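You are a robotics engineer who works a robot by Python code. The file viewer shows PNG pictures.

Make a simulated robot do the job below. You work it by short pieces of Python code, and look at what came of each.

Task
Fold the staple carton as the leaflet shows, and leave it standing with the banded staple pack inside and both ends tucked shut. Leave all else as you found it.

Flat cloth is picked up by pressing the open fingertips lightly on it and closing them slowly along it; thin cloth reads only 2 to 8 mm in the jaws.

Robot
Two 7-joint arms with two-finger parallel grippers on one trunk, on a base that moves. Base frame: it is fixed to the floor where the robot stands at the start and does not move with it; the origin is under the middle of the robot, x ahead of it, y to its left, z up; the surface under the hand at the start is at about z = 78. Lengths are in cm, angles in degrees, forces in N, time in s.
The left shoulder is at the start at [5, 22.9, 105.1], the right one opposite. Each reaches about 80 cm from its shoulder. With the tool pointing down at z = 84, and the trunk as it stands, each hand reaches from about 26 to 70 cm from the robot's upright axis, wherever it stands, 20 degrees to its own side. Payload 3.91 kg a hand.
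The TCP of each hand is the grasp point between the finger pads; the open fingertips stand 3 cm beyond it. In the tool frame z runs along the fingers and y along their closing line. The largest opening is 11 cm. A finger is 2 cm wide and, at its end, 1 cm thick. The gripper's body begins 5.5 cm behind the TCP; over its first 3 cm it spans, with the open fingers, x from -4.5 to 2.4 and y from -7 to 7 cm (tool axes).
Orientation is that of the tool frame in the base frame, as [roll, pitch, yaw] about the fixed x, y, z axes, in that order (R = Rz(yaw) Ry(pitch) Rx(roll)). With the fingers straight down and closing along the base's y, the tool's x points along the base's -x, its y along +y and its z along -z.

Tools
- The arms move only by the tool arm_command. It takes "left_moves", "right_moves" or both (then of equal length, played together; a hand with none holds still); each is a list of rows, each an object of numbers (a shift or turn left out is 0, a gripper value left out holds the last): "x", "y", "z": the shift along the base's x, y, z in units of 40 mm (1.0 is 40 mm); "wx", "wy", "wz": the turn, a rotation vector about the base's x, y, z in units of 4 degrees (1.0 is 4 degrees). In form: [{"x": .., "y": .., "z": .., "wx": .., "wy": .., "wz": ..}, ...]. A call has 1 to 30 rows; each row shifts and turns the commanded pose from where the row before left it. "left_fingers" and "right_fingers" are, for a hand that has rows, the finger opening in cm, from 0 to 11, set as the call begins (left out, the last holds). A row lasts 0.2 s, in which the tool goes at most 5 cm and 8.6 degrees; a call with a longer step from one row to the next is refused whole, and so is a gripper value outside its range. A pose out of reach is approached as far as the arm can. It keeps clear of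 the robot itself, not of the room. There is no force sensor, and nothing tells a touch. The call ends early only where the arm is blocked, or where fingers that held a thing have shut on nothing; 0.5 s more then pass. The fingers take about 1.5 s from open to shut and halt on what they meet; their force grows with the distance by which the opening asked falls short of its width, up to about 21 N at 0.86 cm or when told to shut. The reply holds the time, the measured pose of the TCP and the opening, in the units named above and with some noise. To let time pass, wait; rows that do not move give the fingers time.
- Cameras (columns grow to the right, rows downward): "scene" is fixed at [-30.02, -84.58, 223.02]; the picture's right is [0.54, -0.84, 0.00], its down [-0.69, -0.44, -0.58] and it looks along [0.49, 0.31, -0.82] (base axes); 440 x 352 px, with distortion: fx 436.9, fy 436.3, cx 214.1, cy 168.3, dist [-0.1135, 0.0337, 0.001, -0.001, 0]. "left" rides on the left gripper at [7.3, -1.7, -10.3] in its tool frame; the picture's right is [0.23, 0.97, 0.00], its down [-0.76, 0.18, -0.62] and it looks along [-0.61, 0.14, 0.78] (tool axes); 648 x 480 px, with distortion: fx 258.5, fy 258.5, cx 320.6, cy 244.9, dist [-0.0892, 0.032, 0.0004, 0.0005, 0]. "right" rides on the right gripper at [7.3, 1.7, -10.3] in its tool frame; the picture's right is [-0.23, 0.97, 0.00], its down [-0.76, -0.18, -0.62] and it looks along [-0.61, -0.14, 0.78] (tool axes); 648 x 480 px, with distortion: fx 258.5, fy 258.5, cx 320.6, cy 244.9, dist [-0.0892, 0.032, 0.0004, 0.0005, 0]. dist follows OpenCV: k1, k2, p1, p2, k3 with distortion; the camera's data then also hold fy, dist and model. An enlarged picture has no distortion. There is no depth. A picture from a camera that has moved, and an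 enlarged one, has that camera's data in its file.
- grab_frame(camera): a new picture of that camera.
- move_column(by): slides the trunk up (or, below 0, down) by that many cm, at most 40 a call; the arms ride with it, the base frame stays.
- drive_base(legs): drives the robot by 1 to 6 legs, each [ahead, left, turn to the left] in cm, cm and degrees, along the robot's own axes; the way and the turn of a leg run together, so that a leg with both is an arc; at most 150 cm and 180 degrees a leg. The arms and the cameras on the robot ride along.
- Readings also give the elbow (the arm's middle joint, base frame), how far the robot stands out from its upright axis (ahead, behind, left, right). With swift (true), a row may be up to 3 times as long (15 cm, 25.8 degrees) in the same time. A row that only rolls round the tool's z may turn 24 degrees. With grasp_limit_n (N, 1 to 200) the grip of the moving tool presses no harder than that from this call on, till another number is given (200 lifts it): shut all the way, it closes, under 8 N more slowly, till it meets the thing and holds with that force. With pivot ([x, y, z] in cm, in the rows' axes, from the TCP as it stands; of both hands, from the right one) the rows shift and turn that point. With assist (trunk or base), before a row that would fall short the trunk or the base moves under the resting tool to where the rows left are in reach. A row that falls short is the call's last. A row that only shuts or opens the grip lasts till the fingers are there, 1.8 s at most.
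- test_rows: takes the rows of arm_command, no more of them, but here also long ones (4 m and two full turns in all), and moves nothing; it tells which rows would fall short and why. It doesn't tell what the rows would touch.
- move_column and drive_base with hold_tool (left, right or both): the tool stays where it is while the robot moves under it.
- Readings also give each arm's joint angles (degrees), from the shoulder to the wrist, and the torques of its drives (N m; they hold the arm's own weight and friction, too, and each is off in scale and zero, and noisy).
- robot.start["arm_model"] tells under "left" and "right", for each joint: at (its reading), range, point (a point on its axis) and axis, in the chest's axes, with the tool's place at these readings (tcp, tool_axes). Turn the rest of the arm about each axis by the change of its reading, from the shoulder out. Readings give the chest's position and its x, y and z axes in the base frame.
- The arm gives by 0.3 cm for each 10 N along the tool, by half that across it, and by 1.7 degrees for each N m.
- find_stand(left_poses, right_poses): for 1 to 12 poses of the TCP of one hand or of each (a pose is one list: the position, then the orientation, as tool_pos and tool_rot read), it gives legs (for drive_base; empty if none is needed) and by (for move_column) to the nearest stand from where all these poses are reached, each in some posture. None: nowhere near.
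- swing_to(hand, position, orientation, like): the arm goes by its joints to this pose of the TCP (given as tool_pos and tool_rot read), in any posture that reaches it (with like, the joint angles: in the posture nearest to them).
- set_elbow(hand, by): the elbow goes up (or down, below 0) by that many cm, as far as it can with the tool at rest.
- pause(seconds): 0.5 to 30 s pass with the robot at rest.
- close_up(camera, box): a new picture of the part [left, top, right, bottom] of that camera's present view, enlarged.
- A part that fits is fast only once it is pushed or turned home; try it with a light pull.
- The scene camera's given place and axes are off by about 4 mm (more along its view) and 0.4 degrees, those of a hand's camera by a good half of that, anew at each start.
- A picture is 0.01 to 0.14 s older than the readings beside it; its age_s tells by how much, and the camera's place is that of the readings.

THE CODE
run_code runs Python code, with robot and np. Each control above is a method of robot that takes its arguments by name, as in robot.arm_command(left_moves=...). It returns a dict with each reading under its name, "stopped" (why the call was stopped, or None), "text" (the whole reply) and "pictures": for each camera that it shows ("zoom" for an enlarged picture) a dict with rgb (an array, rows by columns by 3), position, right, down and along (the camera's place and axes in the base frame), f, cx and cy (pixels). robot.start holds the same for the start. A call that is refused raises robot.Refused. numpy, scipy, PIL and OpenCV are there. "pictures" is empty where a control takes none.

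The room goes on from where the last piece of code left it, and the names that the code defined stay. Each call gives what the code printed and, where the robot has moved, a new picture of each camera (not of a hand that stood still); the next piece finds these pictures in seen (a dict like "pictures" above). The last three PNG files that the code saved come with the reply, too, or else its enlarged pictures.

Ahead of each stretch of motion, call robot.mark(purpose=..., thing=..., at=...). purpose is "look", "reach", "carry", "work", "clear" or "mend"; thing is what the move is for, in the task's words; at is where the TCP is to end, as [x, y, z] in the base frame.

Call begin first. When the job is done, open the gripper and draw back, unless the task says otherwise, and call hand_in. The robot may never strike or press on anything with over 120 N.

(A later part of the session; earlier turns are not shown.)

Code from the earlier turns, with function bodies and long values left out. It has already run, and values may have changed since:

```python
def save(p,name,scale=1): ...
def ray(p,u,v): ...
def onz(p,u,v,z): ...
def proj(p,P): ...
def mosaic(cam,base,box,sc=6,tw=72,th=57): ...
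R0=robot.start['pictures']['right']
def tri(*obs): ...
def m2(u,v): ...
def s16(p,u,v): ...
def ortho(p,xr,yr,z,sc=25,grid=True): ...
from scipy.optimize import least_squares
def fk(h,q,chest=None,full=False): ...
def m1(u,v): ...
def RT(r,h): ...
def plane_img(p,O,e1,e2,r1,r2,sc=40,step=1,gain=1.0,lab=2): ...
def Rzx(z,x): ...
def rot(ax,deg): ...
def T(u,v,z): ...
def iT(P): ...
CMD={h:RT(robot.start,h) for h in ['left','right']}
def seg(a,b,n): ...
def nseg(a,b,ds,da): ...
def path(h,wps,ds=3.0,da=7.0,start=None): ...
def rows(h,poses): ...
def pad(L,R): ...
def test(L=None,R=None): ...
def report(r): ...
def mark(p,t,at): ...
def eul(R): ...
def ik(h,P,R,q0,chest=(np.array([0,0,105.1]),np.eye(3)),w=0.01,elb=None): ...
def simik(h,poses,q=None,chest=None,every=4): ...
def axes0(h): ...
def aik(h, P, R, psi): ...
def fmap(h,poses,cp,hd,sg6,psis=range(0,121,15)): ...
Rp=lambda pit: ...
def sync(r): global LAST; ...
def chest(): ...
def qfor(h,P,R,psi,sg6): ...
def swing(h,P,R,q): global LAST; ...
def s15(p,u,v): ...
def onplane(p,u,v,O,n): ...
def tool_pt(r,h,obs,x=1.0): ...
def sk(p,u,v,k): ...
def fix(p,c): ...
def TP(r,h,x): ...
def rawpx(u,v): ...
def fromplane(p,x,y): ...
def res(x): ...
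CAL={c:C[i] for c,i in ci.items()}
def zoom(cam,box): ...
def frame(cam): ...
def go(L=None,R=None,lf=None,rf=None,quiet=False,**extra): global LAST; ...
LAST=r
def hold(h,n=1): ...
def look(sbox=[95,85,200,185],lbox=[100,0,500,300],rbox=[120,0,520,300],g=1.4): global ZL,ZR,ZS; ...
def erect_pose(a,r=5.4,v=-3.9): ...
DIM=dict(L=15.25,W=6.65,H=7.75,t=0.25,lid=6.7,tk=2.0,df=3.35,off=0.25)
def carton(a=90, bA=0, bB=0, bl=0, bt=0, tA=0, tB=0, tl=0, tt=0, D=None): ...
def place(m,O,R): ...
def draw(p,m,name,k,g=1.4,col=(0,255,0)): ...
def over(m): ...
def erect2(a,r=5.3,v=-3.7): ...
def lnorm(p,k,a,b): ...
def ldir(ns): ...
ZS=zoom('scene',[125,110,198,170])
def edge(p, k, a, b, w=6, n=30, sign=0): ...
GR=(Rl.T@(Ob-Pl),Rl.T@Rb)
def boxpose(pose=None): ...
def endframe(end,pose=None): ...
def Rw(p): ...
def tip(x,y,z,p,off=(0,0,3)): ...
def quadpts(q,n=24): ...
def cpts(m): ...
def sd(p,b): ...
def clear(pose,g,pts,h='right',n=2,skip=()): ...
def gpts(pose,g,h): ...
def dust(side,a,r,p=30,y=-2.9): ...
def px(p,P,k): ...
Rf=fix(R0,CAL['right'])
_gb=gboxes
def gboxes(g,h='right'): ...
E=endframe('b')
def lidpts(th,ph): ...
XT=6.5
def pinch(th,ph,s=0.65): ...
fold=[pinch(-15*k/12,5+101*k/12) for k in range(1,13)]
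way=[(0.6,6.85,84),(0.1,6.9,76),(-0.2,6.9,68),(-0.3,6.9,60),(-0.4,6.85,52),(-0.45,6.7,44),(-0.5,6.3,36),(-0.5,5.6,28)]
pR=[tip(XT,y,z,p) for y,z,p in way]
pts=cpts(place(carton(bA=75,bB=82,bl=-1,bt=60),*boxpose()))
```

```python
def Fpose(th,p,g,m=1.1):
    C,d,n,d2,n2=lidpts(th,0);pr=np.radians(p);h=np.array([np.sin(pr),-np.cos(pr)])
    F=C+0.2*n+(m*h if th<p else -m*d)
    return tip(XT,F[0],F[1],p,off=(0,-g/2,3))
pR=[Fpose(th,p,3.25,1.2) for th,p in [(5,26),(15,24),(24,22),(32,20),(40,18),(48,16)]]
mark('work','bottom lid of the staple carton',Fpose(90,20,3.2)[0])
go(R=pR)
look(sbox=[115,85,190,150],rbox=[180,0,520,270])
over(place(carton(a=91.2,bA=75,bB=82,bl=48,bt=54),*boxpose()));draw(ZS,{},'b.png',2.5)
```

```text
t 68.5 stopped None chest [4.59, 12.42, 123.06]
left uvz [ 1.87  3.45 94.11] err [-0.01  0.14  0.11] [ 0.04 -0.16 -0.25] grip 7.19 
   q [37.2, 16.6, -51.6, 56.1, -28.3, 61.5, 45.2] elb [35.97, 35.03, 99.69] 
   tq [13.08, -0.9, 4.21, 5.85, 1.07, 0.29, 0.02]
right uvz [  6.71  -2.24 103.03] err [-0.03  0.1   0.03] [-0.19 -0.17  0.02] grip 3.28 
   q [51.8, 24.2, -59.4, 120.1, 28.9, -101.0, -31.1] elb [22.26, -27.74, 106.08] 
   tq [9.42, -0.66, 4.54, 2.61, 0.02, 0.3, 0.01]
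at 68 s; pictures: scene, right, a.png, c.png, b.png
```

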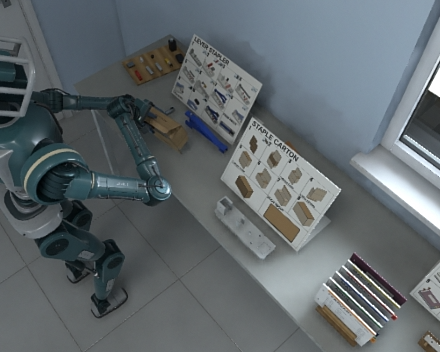

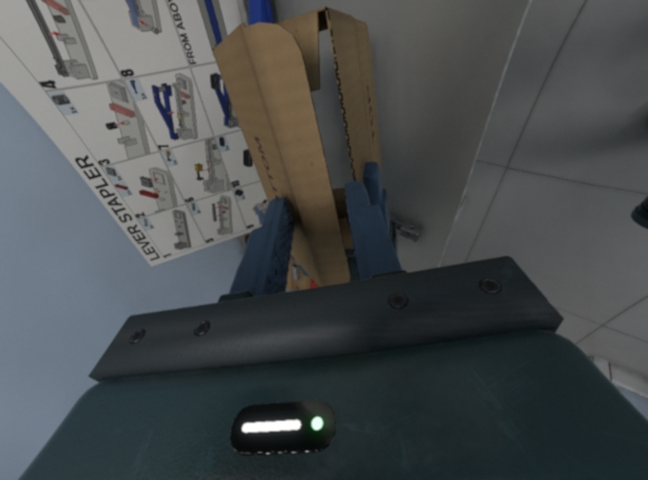

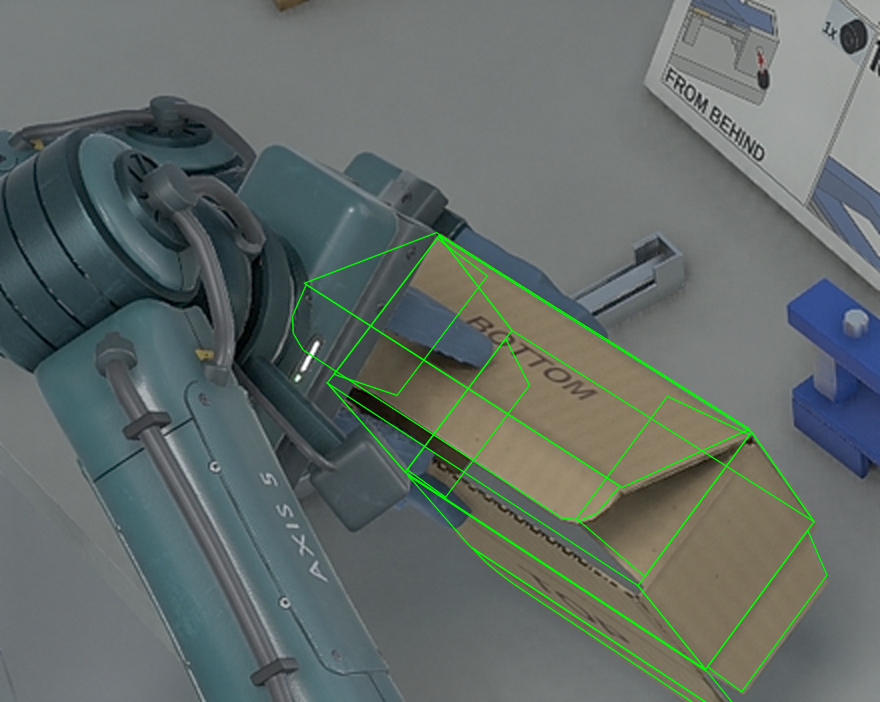

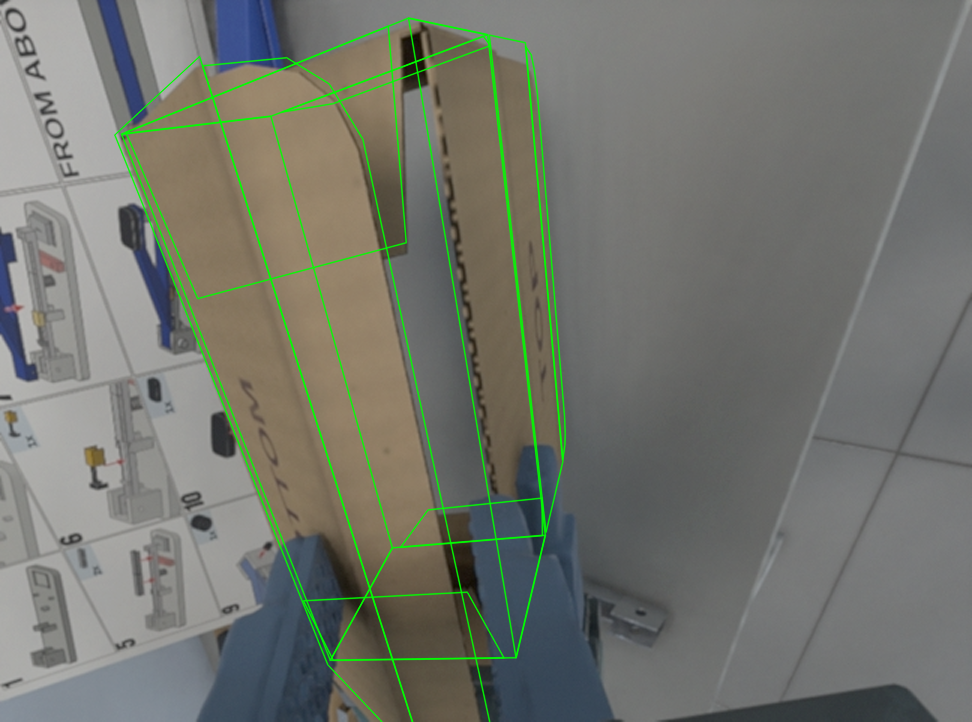

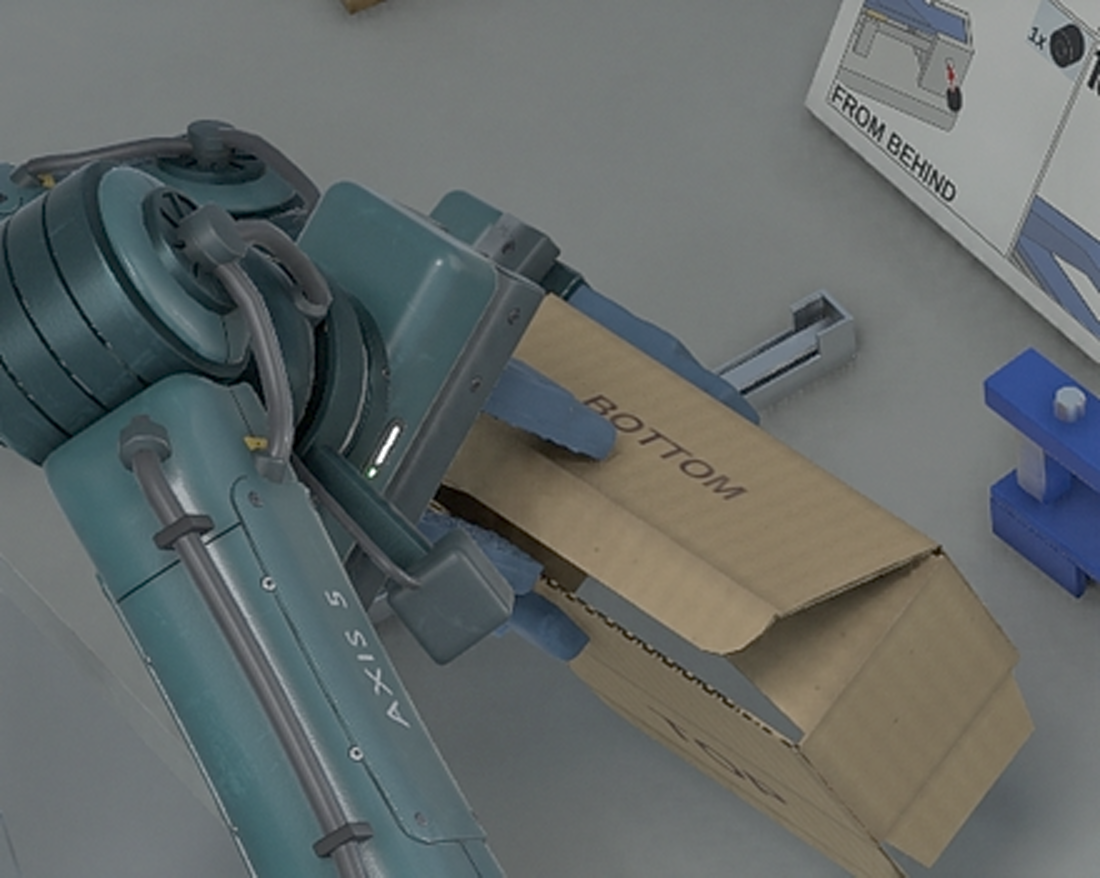

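```python
go(R=[Fpose(56,13,3.25,1.25),Fpose(64,10,3.25,1.3)])
go(R=[Fpose(70,10,2.2,1.0)]*2,rf=2.2)
look(sbox=[115,85,190,150],rbox=[180,0,520,270])
over(place(carton(a=91.2,bA=75,bB=82,bl=70,bt=54),*boxpose()));draw(ZS,{},'b.png',2.5)
```

```text
t 69.2 stopped None chest [4.6, 12.43, 123.06]
left uvz [ 1.93  3.47 94.09] err [-0.01  0.07  0.09] [ 0.32  0.   -0.33] grip 7.19 
   q [37.2, 16.6, -51.7, 56.3, -28.4, 61.0, 45.4] elb [35.76, 35.01, 99.97] 
   tq [13.52, 0.09, 4.02, 5.95, 1.04, 0.55, -0.01]
right uvz [  6.77  -2.52 101.88] err [-0.16  0.11  0.06] [ 0.12 -0.11  0.02] grip 3.23 
   q [51.8, 23.1, -58.1, 116.8, 34.1, -102.6, -32.2] elb [23.09, -27.47, 105.91] 
   tq [9.15, 0.19, 5.05, 1.93, -0.21, 0.15, -0.02]
t 69.9 stopped None chest [4.6, 12.43, 123.06]
left uvz [ 1.9   3.45 94.08] err [-0.02  0.11  0.08] [ 0.26 -0.08 -0.23] grip 7.19 
   q [37.2, 16.6, -51.6, 56.3, -28.4, 61.1, 45.3] elb [35.76, 35.01, 99.97] 
   tq [13.87, -0.82, 3.91, 5.51, 1.06, 0.63, 0.05]
right uvz [  6.8   -2.35 101.54] err [-0.1   0.06  0.03] [0.06 0.3  0.02] grip 2.43 
   q [51.7, 23.0, -58.4, 116.2, 34.0, -102.4, -32.4] elb [23.09, -27.55, 106.07] 
   tq [10.05, -0.65, 4.98, 2.34, -0.3, 0.26, -0.02]
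at 70 s; pictures: scene, right, a.png, c.png, b.png
```

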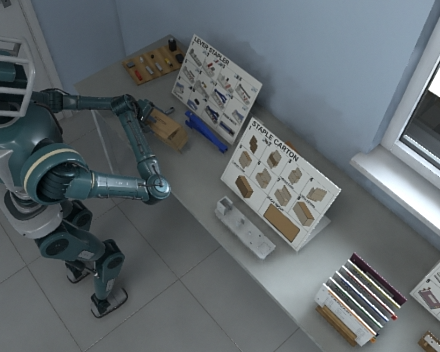

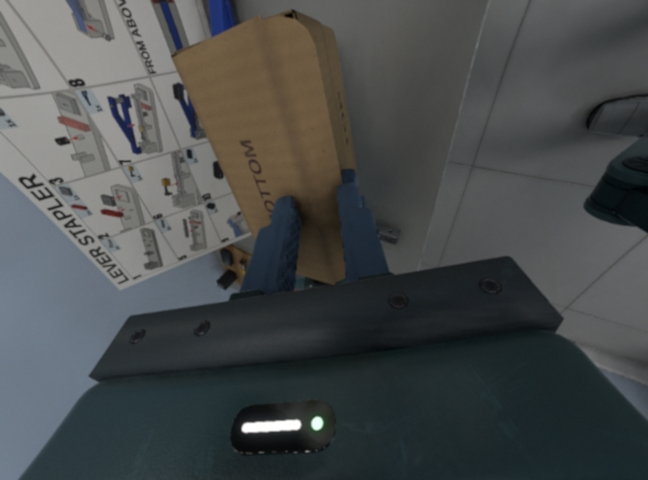

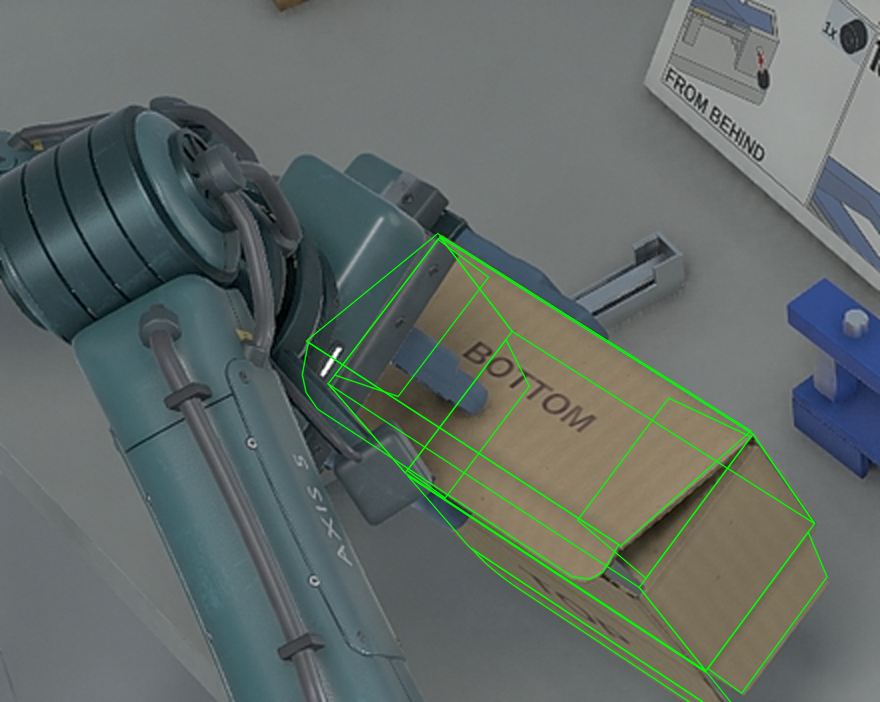

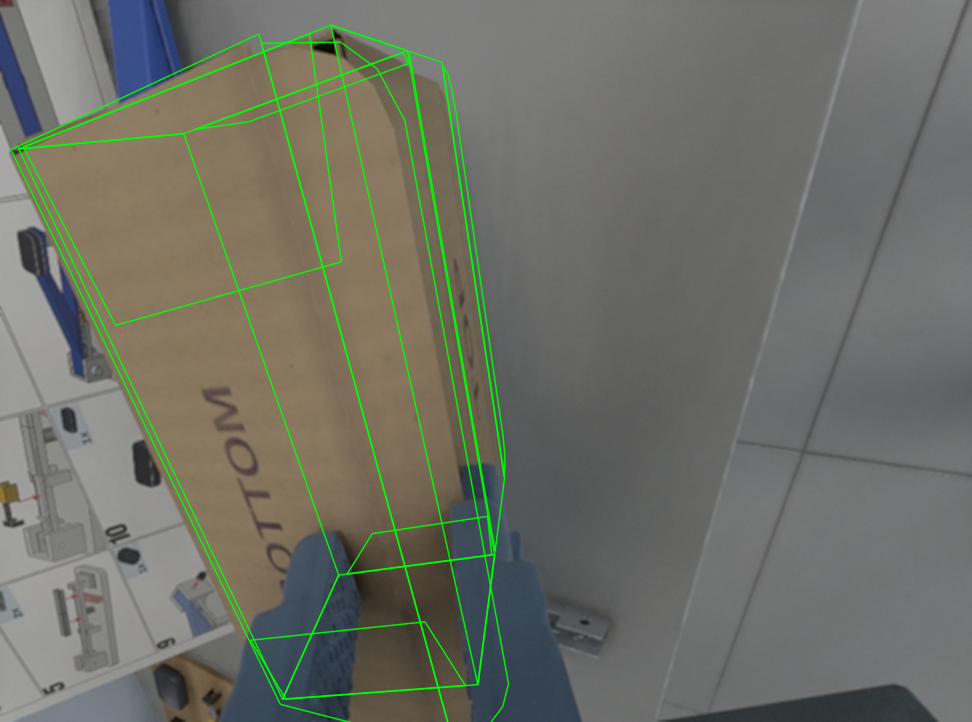

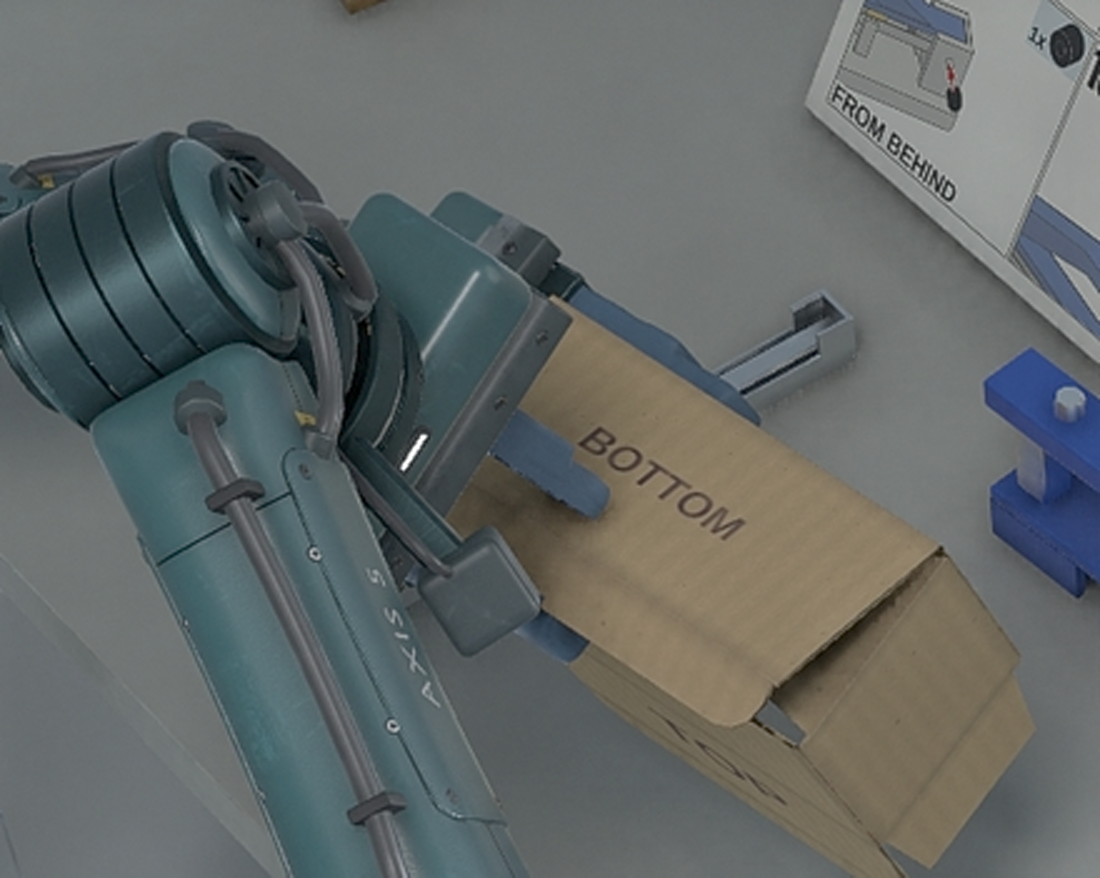

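```python
def toE(P,E_=None):
    E_=E_ or E;return (np.array(P)-E_[0])@E_[1]
def onx(p,u,v,k,x): return toE(onplane(*sk(p,u,v,k),E[0]+x*E[1][:,0],E[1][:,0]))
print('N,F',toE(TP(LAST,'right',[1,1.215,3])),toE(TP(LAST,'right',[1,-1.215,3])),'cam',toE(ZR['position']))
print('crease end',onx(ZS,771,686,2.5,15.15),onx(ZS,776,691,2.5,15.15),'tip',onx(ZS,718,724,2.5,13.85),'rim',onx(ZS,800,743,2.5,15.35),'hinge',onx(ZS,938,548,2.5,15.15))
t=tri(sk(ZS,771,686,2.5),sk(ZR,248,40,1.5));print(toE(t[0]),t[1])
t=tri(sk(ZS,718,724,2.5),sk(ZR,395,128,1.5));print(toE(t[0]),t[1])
t=tri(sk(ZS,800,743,2.5),sk(ZR,340,30,1.5));print(toE(t[0]),t[1])
z=zoom('right',[265,160,385,290]);draw(z,{},'a.png',1.6,g=1.7)
z2=zoom('right',[245,0,355,82]);draw(z2,{},'b.png',1.6,g=1.7)
```

```text
N,F [ 7.45 -7.72  2.07] [ 7.45 -5.33  2.48] cam [ 13.61 -10.37  14.87]
crease end [15.15 -6.48  2.34] [15.15 -6.45  1.95] tip [13.85 -7.99  1.1 ] rim [15.35 -6.9  -0.56] hinge [15.15 -0.12 -0.33]
[15.24 -6.37  2.6 ] [0.16, 0.16]
[13.81 -7.87  1.05] [0.11, 0.11]
[15.35 -6.87 -0.56] [0.04, 0.04]
at 70 s; pictures: a.png, b.png
```

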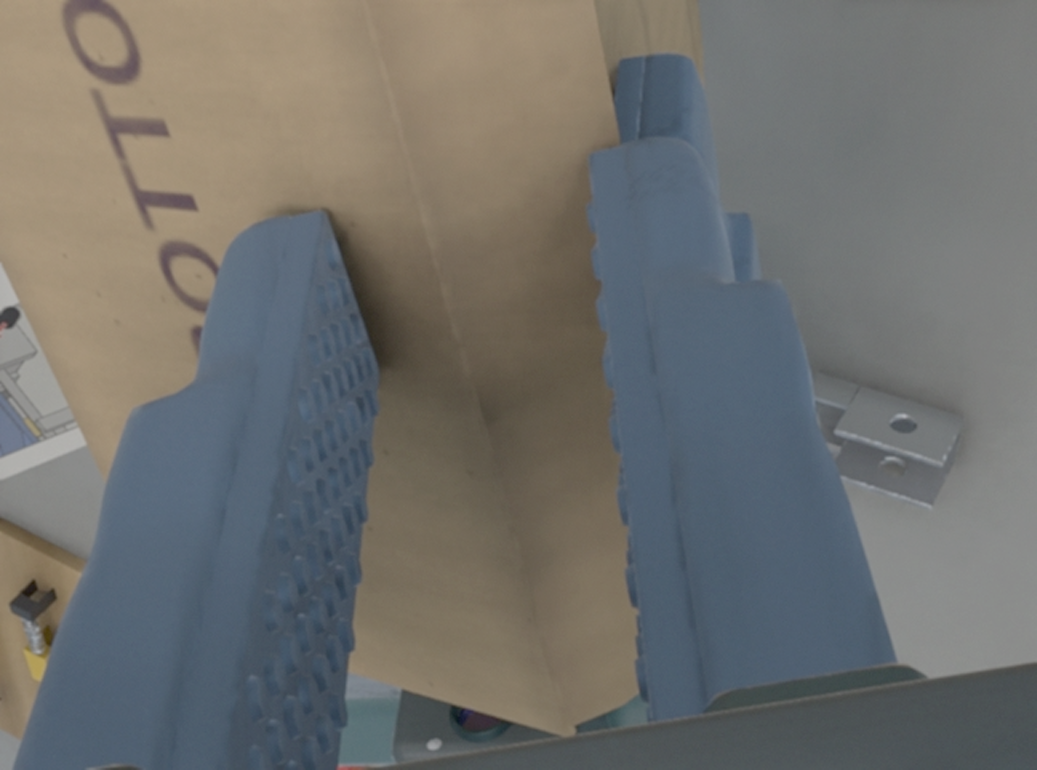

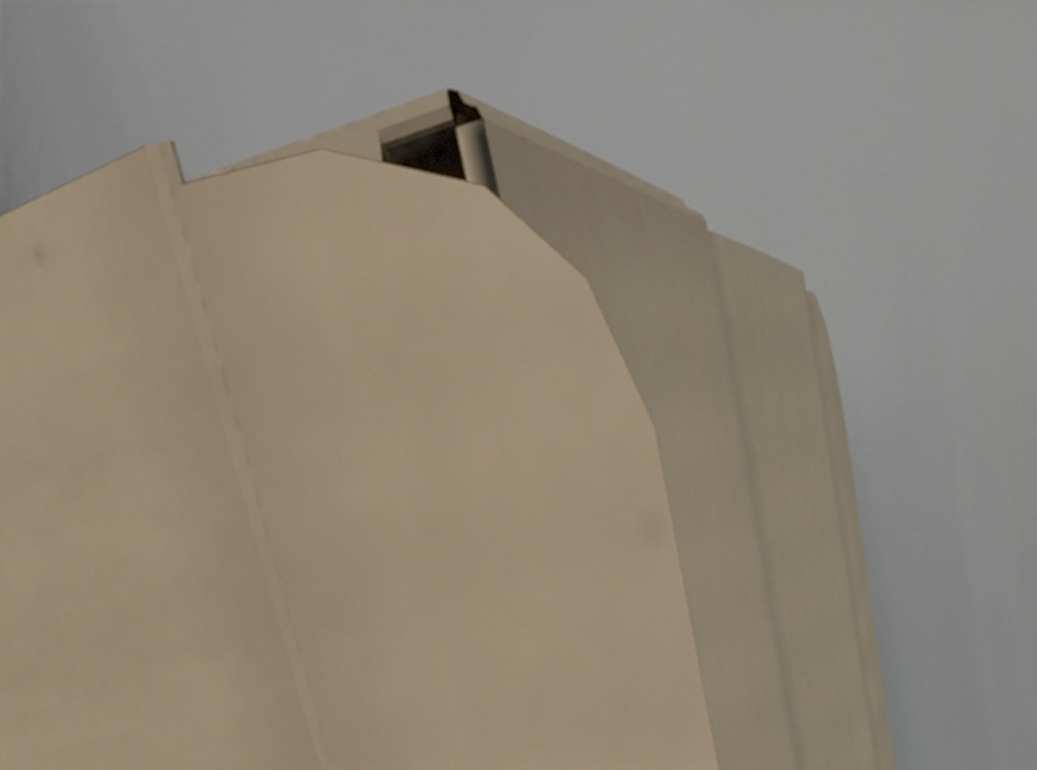

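```python
import re
def camtool(h,n=12):
    Ps=[];Rs=[]
    for i in range(n):
        r=robot.grab_frame(camera=h);p=r['pictures'][h]
        rr=r if h+'_tool_pos' in r else LAST
        P,R=RT(rr,h);Ps.append(R.T@(p['position']-P));Rs.append(R.T@np.array([p['right'],p['down'],p['along']]).T)
    return np.array(Ps),np.array(Rs),r
Ps,Rs,r=camtool('left',4);print(Ps,Rs[0].round(4),r.keys())
print(np.array2string(Rs.mean(0),precision=4))
ZL=zoom('left',[100,0,500,300])
Eb=boxpose()
def toB(P): return (P-Eb[0])@Eb[1]
for n,uv,x in [('tA back',(428,191),0),('tA front',(922,331),0),('tB back',(523,10),15.25),('tB front',(708,71),15.25),('frontA',(823,560),-0.1),('frontB',(692,217),15.35)]:
    print(n,toB(onplane(*sk(ZL,*uv,1.5),Eb[0]+x*Eb[1][:,0],Eb[1][:,0])))
draw(ZL,place(carton(a=91.2),*Eb),'a.png',1.5,g=1.8)
```

```text
[[  7.33  -1.67 -10.34]
 [  7.33  -1.67 -10.34]
 [  7.33  -1.67 -10.34]
 [  7.33  -1.67 -10.34]] [[ 0.23 -0.76 -0.61]
 [ 0.97  0.18  0.14]
 [-0.   -0.62  0.78]] dict_keys(['stopped', 'text', 'taken', 'pictures'])
[[ 0.2265 -0.762  -0.6065]
 [ 0.974   0.1771  0.1412]
 [-0.0003 -0.6229  0.7824]]
tA back [ 0.   11.15 -6.19]
tA front [ 0.   11.11 -0.89]
tB back [15.25 11.1  -6.22]
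tB front [15.25 11.09 -0.98]
frontA [-0.1   7.8   0.08]
frontB [15.35  7.67  0.11]
at 70 s; pictures: a.png
```

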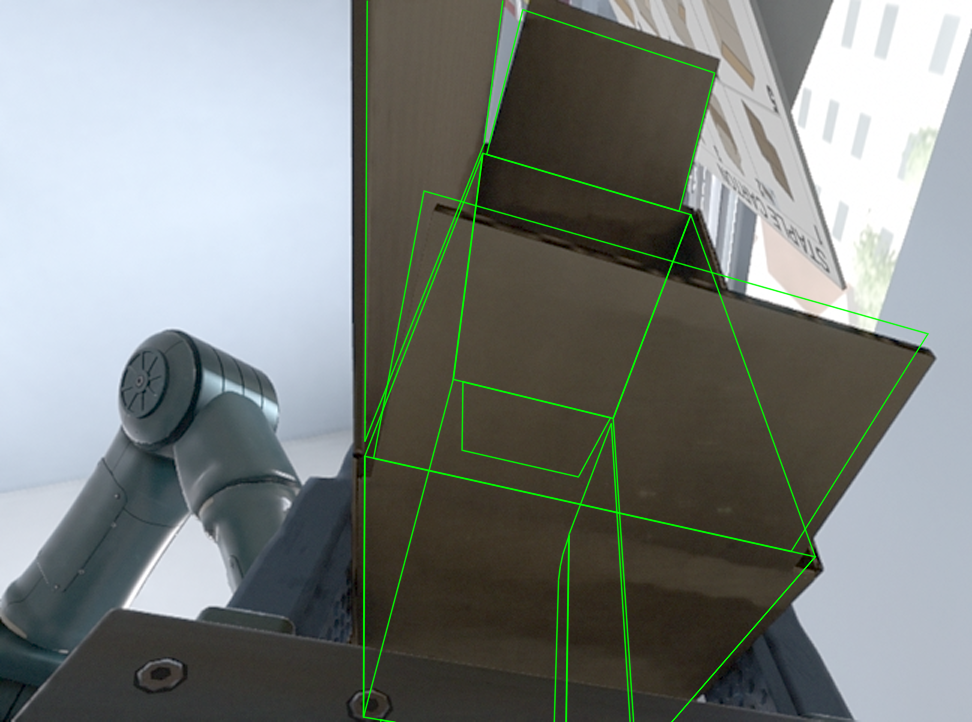

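```python
def intool(p,h='left'):
    P,R=RT(LAST,h);q=dict(p);q['position']=R.T@(p['position']-P)
    for k in ['right','down','along']: q[k]=R.T@p[k]
    return q
GR0=GR;ZLt=intool(ZL)
REF={n:toB(onplane(*sk(ZL,*uv,1.5),Eb[0]+x*Eb[1][:,0],Eb[1][:,0])) for n,uv,x in [('Ab',(428,191),0.12),('Af',(922,331),0.02),('Bb',(523,10),15.37),('Bf',(708,71),15.27),('fA',(823,560),-0.1),('fB',(692,217),15.35)]}
def fitgrip(clicks):
    def G(x):
        Rr=rot([0,1,0],x[0]);return (Rr@GR0[0]+np.array([x[1],0,x[2]]),Rr@GR0[1])
    def f(x):
        g=G(x);return np.r_[np.concatenate([px(ZLt,g[0]+g[1]@REF[n],1.5)[0]-uv for n,uv in clicks.items()]),x[1:]*3]
    s=least_squares(f,[0,0,0.]);print(s.x,s.fun.round(1));return G(s.x)
GR=fitgrip(dict(Ab=(435,204),Af=(930,349),Bf=(718,60),fB=(698,208),fA=(822,566)))
E=endframe('b')
print('N,F',toE(TP(LAST,'right',[0,1.215,3])),toE(TP(LAST,'right',[0,-1.215,3])))
for o in [(sk(ZS,771,686,2.5),sk(z2,170,140,1.6)),(sk(ZS,718,724,2.5),sk(z2,654,425,1.6)),(sk(ZS,800,743,2.5),sk(z2,462,104,1.6))]:
    t=tri(*o);print(toE(t[0]),t[1])
print('lid edge A end',onx(z,573,736,1.6,0.1),'B end',onx(z2,170,140,1.6,15.15),'tuck tip',onx(z2,654,425,1.6,13.8),'rim inner top',onx(z2,456,126,1.6,15.25),onx(z2,480,119,1.6,15.25))
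print(LAST['text'][-700:])
```

```text
[ 1.34  0.   -0.05] [-11.2  -0.2  -3.6  -4.   -3.8  -2.2  -1.3  -0.3   1.5   2.9   0.   -0.1]
N,F [ 6.35 -7.71  2.23] [ 6.35 -5.32  2.64]
[15.09 -6.35  2.94] [0.16, 0.16]
[13.71 -7.86  1.37] [0.12, 0.12]
[15.29 -6.83 -0.18] [0.07, 0.07]
lid edge A end [ 0.1  -6.11  2.94] B end [15.15 -5.99  2.36] tuck tip [13.8  -7.27 -1.14] rim inner top [15.25 -6.63 -0.48] [15.25 -6.76 -0.52]
-51.6, 56.3, -28.4, 61.1, 45.3]
left_joint torques: [13.87, -0.82, 3.91, 5.51, 1.06, 0.63, 0.05]
left_elbow: [35.76, 35.01, 99.97]
right_tool_pos: [46.96, -5.68, 101.54]
right_tool_rot: [-150.4, -0.6, -96.4]
right_grip_width: 2.43
right_joint angles: [51.7, 23.0, -58.4, 116.2, 34.0, -102.4, -32.4]
right_joint torques: [10.05, -0.65, 4.98, 2.34, -0.3, 0.26, -0.02]
right_elbow: [23.09, -27.55, 106.07]
right joints allow a turn about the tool's z of: [150.0, -190.0]
trunk travel left (down, up): [-45.1, 5.2]
robot x, y, heading: [4.6, 12.41, -15.9]
stands out: [57.1, 29.5, 37.7, 40.1]
chest position: [4.6, 12.43, 123.06]
chest axes: [[0.962, -0.2731, 0.0], [0.2731, 0.962, 0.0], [0.0, 0.0, 1.0]]
at 70 s; pictures: none, as the robot has not moved
```

```python
def Npose(th,ph,g,s=1.25):
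    _,d,n,d2,n2=lidpts(th,ph);Cm=np.array([0,DIM['off']])+6.45*d+0.09*n
    N=Cm+s*d2+0.11*n2;p=th-np.degrees(np.arccos((0.11-(N-Cm)@n)/g))
    return tip(XT,N[0],N[1],p,off=(0,g/2,3))
pR=[Npose(70,ph,2.43) for ph in [54,66,78,90,98,104]]
go(L=hold('left'),R=pR,lf=0,grasp_limit_n=200)
def look2(sbox=[135,105,190,150],rbox=[230,0,420,210]):
    look(sbox=sbox,rbox=rbox,g=1.6)
    draw(ZS,{},'a.png',2.5,g=1.6)
look2()
```

```text
t 71.4 stopped None chest [4.59, 12.43, 123.06]
left uvz [ 1.87  3.73 94.29] err [0.26 0.06 0.29] [0.35 0.36 0.33] grip 7.19 
   q [37.2, 16.7, -51.5, 56.4, -28.2, 60.4, 45.7] elb [35.76, 35.01, 99.97] 
   tq [11.04, -0.85, 2.27, 6.88, 0.29, 1.54, -0.16]
right uvz [  6.68  -1.22 101.07] err [-0.29  0.17 -0.06] [-0.05  0.24  0.43] grip 2.23 
   q [50.4, 24.5, -58.7, 116.2, 31.1, -97.1, -33.3] elb [22.1, -28.32, 105.47] 
   tq [12.0, -0.05, 6.77, 1.69, -1.26, 0.77, -0.01]
at 72 s; pictures: scene, right, b.png, c.png, a.png
```

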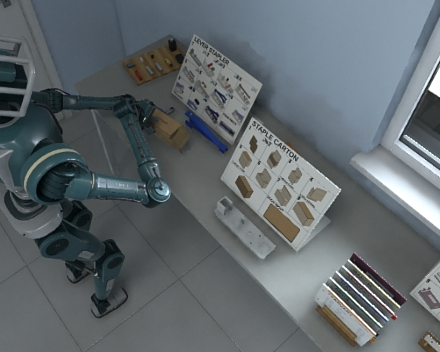

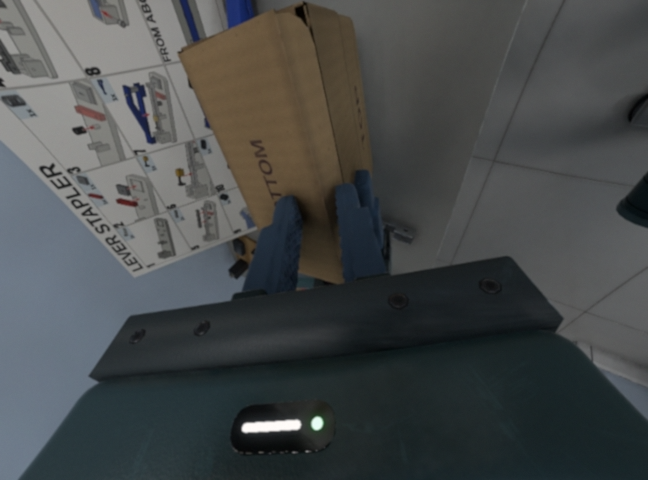

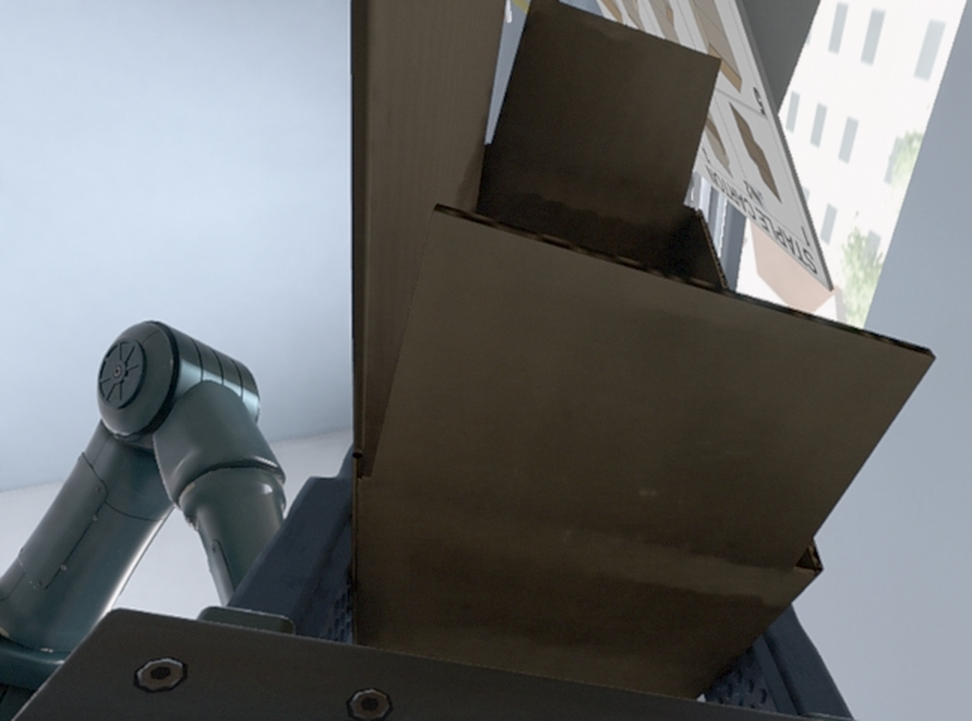

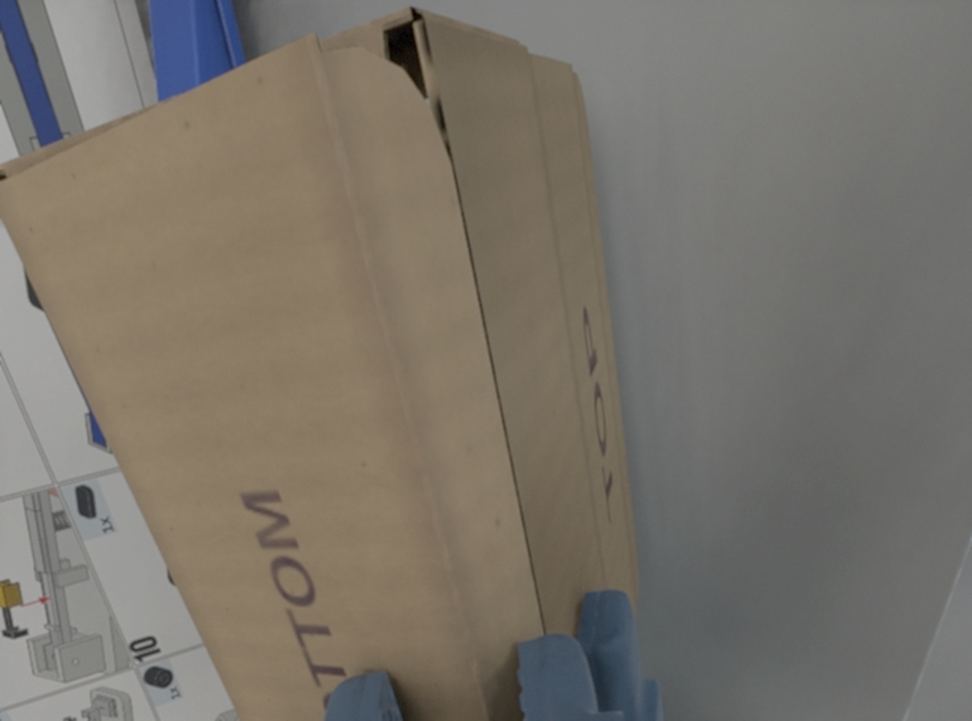

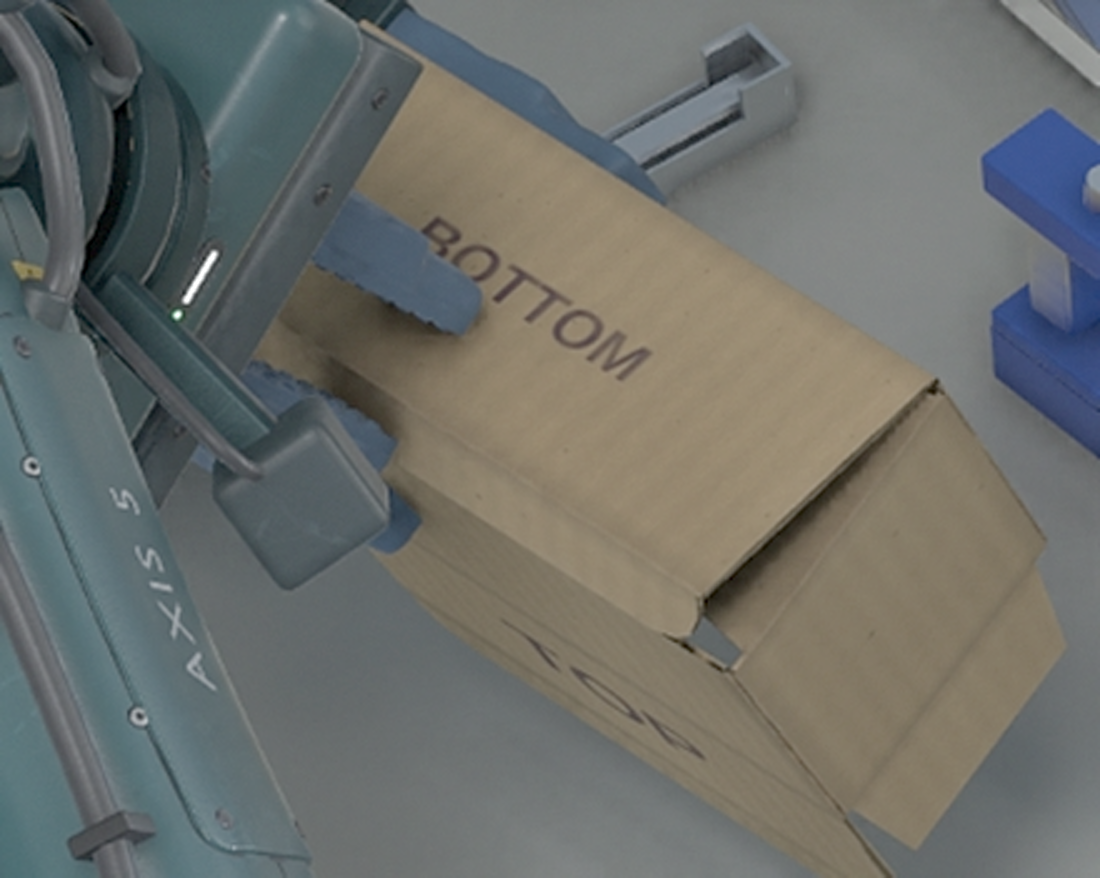

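```python
E_nom=E;E=endframe('b')
for o in [(sk(ZS,701,597,2.5),sk(ZR,316,35,1.5)),(sk(ZS,678,638,2.5),sk(ZR,452,160,1.5)),(sk(ZS,731,670,2.5),sk(ZR,419,17,1.5))]:
    t=tri(*o);print(toE(t[0]),t[1])
print('N,F',toE(TP(LAST,'right',[0,1.115,3])),toE(TP(LAST,'right',[0,-1.115,3])))
print(toE(ZS['position']),toE(ZR['position']))
E=E_nom
z2=zoom('right',[250,0,360,82]);draw(z2,{},'b.png',1.6,g=1.7)
zs=zoom('scene',[160,128,180,144]);draw(zs,{},'a.png',2,g=1.7)
```

```text
[15.12 -6.49  2.19] [0.09, 0.09]
[13.79 -6.93 -0.64] [0.06, 0.06]
[15.27 -6.94 -0.38] [0.06, 0.06]
N,F [ 6.29 -6.91  1.27] [ 6.29 -4.74  1.81]
[ 89.95 -31.67 143.88] [ 13.51 -10.73  13.94]
at 72 s; pictures: b.png, a.png
```

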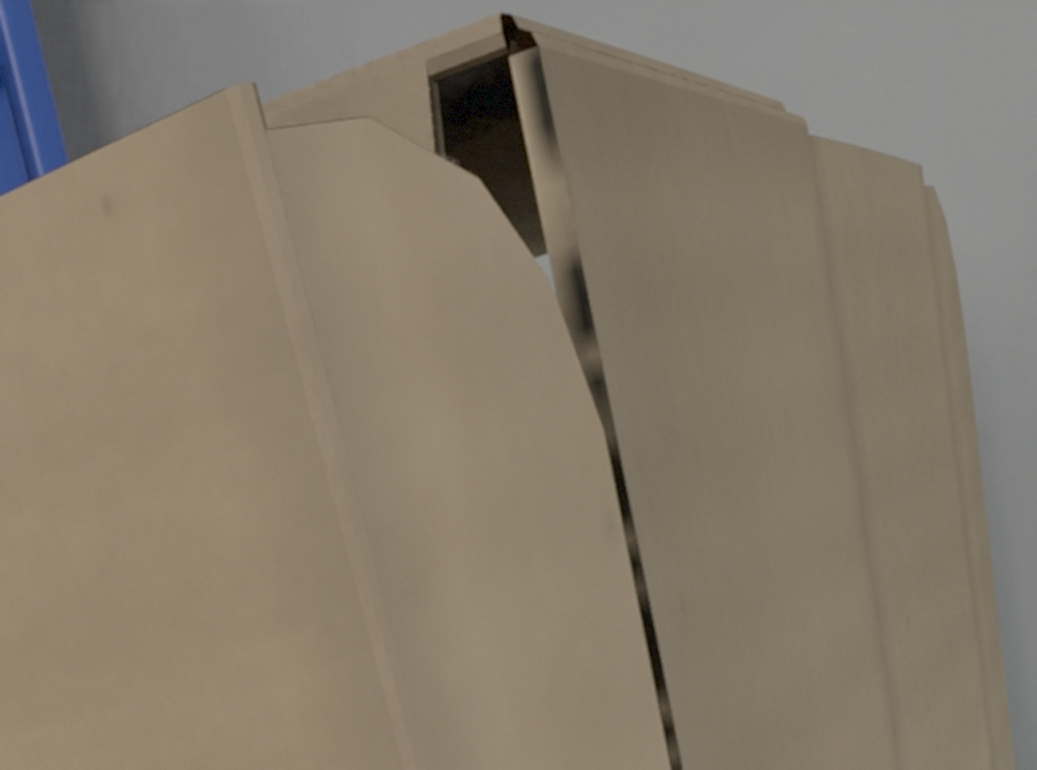

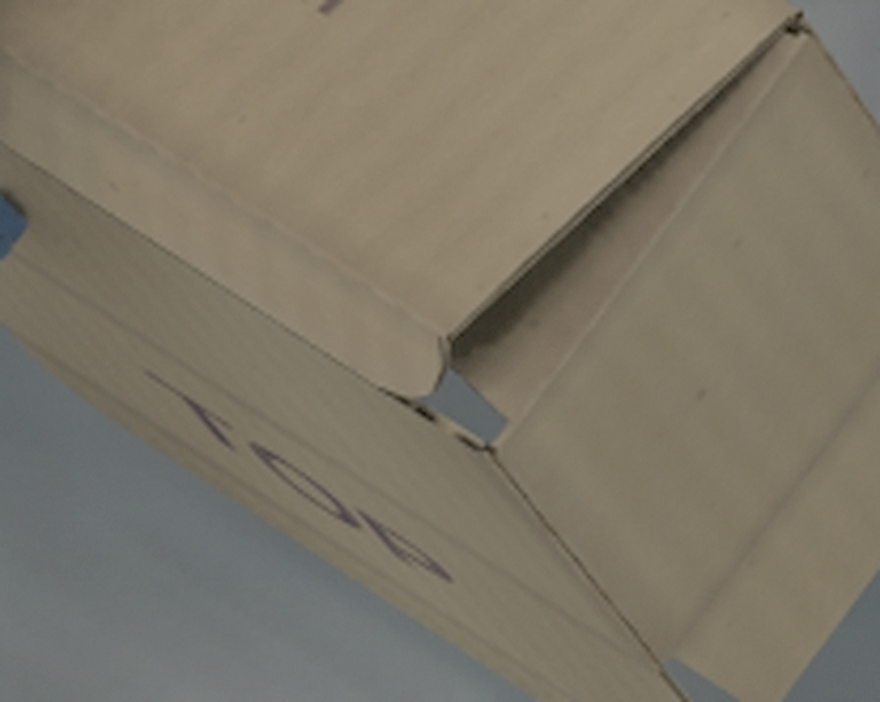

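```python
def nudge(dx,dy,dz,dp=0,base=None,off=(0,1.115,3)):
    P,R=base or CMD['right'];piv=P+R@np.array(off);Rn=rot(E[1][:,0],dp)@R
    return (piv+E[1]@np.array([dx,dy,dz],float)-Rn@np.array(off),Rn)
go(R=[nudge(0,0.15,0.15),nudge(0,0.36,0.15,1)])
look2()
Ea=endframe('b');print('N',toE(TP(LAST,'right',[0,1.115,3]),Ea))
z2=zoom('right',[250,0,360,82]);draw(z2,{},'b.png',1.6,g=1.7)
zs=zoom('scene',[150,120,182,146]);draw(zs,{},'a.png',2,g=1.7)
```

```text
t 72.6 stopped None chest [4.59, 12.43, 123.06]
left uvz [ 1.81  3.75 94.3 ] err [0.29 0.11 0.3 ] [0.16 0.38 0.4 ] grip 7.19 
   q [37.2, 16.7, -51.4, 56.4, -28.1, 60.5, 45.7] elb [35.76, 35.01, 99.97] 
   tq [11.31, -1.64, 1.76, 6.62, 0.16, 1.49, -0.23]
right uvz [  6.61  -0.94 101.26] err [-0.24  0.18 -0.12] [0.23 0.91 0.04] grip 2.27 
   q [50.7, 24.3, -58.5, 116.0, 30.9, -96.9, -33.2] elb [22.19, -27.78, 105.42] 
   tq [12.02, 1.04, 6.92, 2.26, -1.39, 0.91, -0.03]
N [ 6.33 -6.6   1.34]
at 73 s; pictures: scene, c.png, b.png, a.png
```

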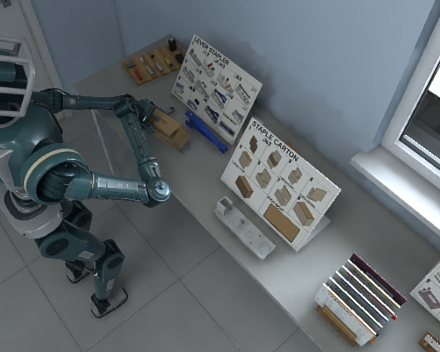

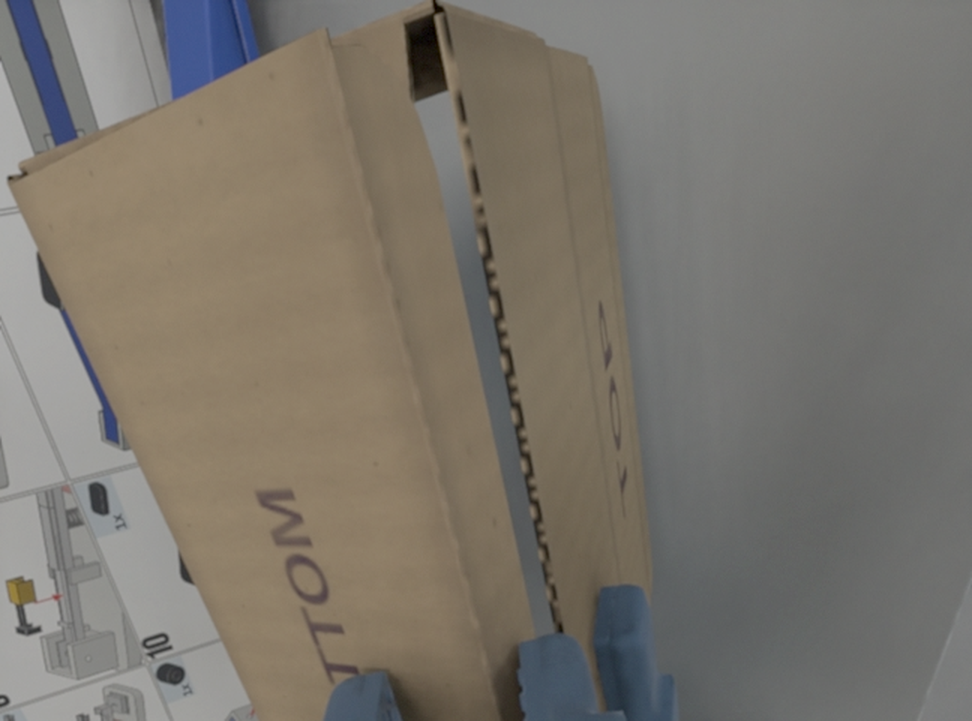

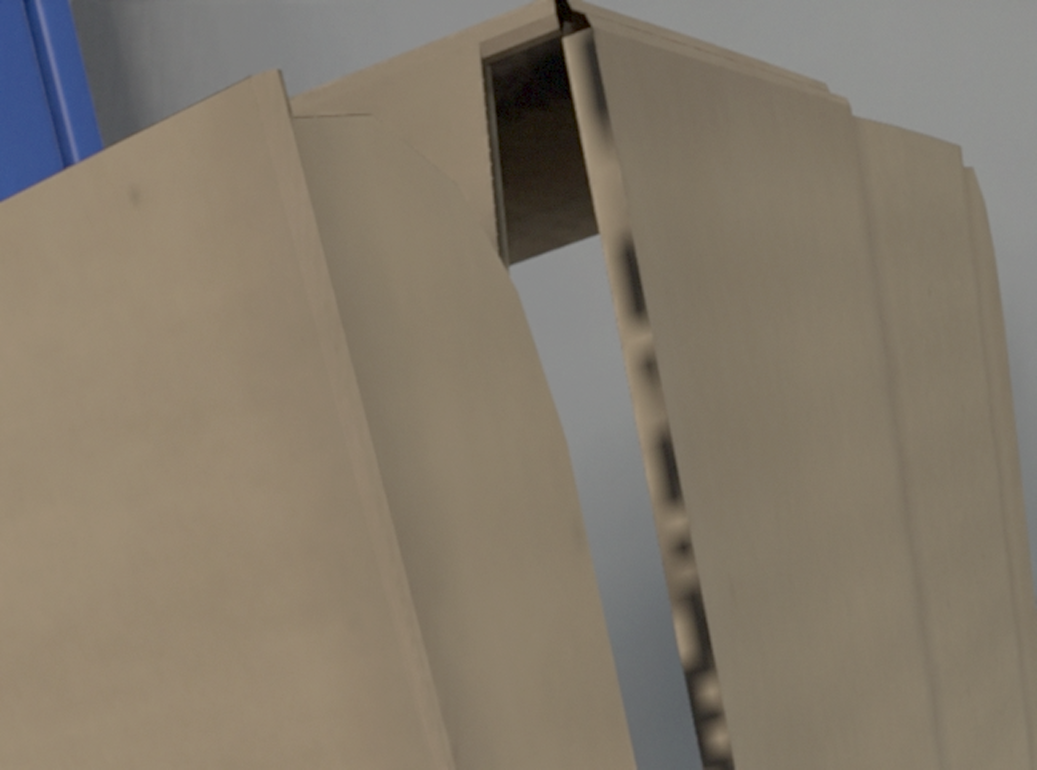

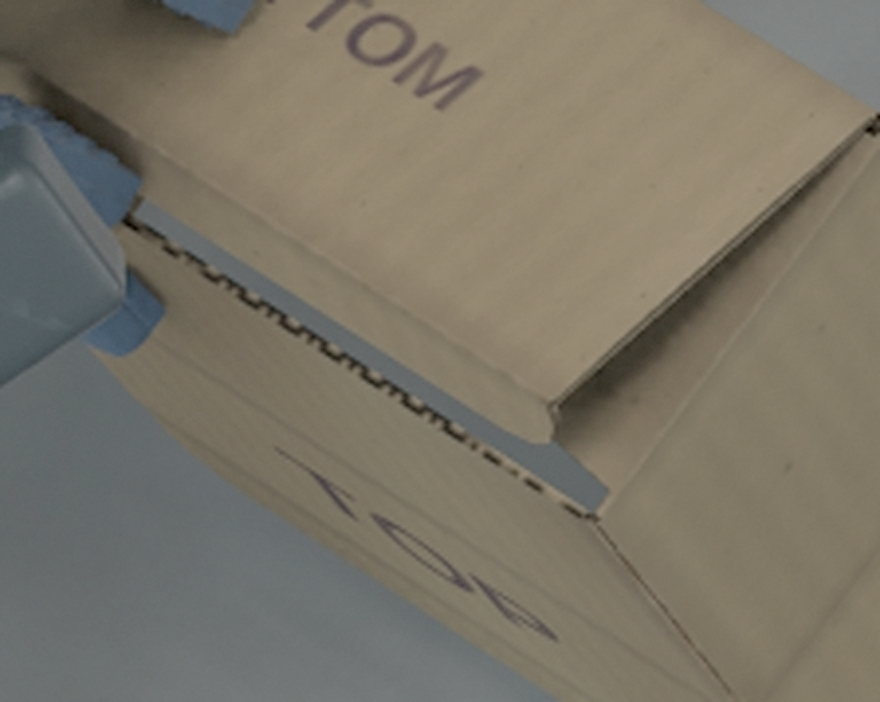

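```python
go(R=[nudge(0,-0.08,-0.3,1.5),nudge(0,-0.15,-0.6,3),nudge(0,-0.25,-0.9,4)])
look2()
Ea=endframe('b');print('N',toE(TP(LAST,'right',[0,1.115,3]),Ea),'F',toE(TP(LAST,'right',[0,-1.115,3]),Ea))
```

```text
t 73.7 stopped None chest [4.59, 12.43, 123.06]
left uvz [ 1.87  3.7  94.28] err [0.23 0.07 0.28] [0.16 0.25 0.42] grip 7.18 
   q [37.2, 16.7, -51.5, 56.4, -28.2, 60.6, 45.6] elb [35.76, 35.01, 99.97] 
   tq [11.5, -1.3, 2.44, 6.33, 0.44, 1.48, -0.14]
right uvz [  6.65  -0.92 100.49] err [-0.09  0.12  0.11] [0.08 0.42 0.13] grip 2.28 
   q [48.4, 25.9, -60.6, 118.0, 25.0, -93.2, -31.7] elb [21.01, -28.53, 104.63] 
   tq [10.68, 0.59, 6.19, 2.0, -1.33, 0.73, 0.05]
N [ 6.33 -6.52  0.61] F [ 6.35 -4.41  1.32]
at 74 s; pictures: scene, right, b.png, c.png, a.png
```

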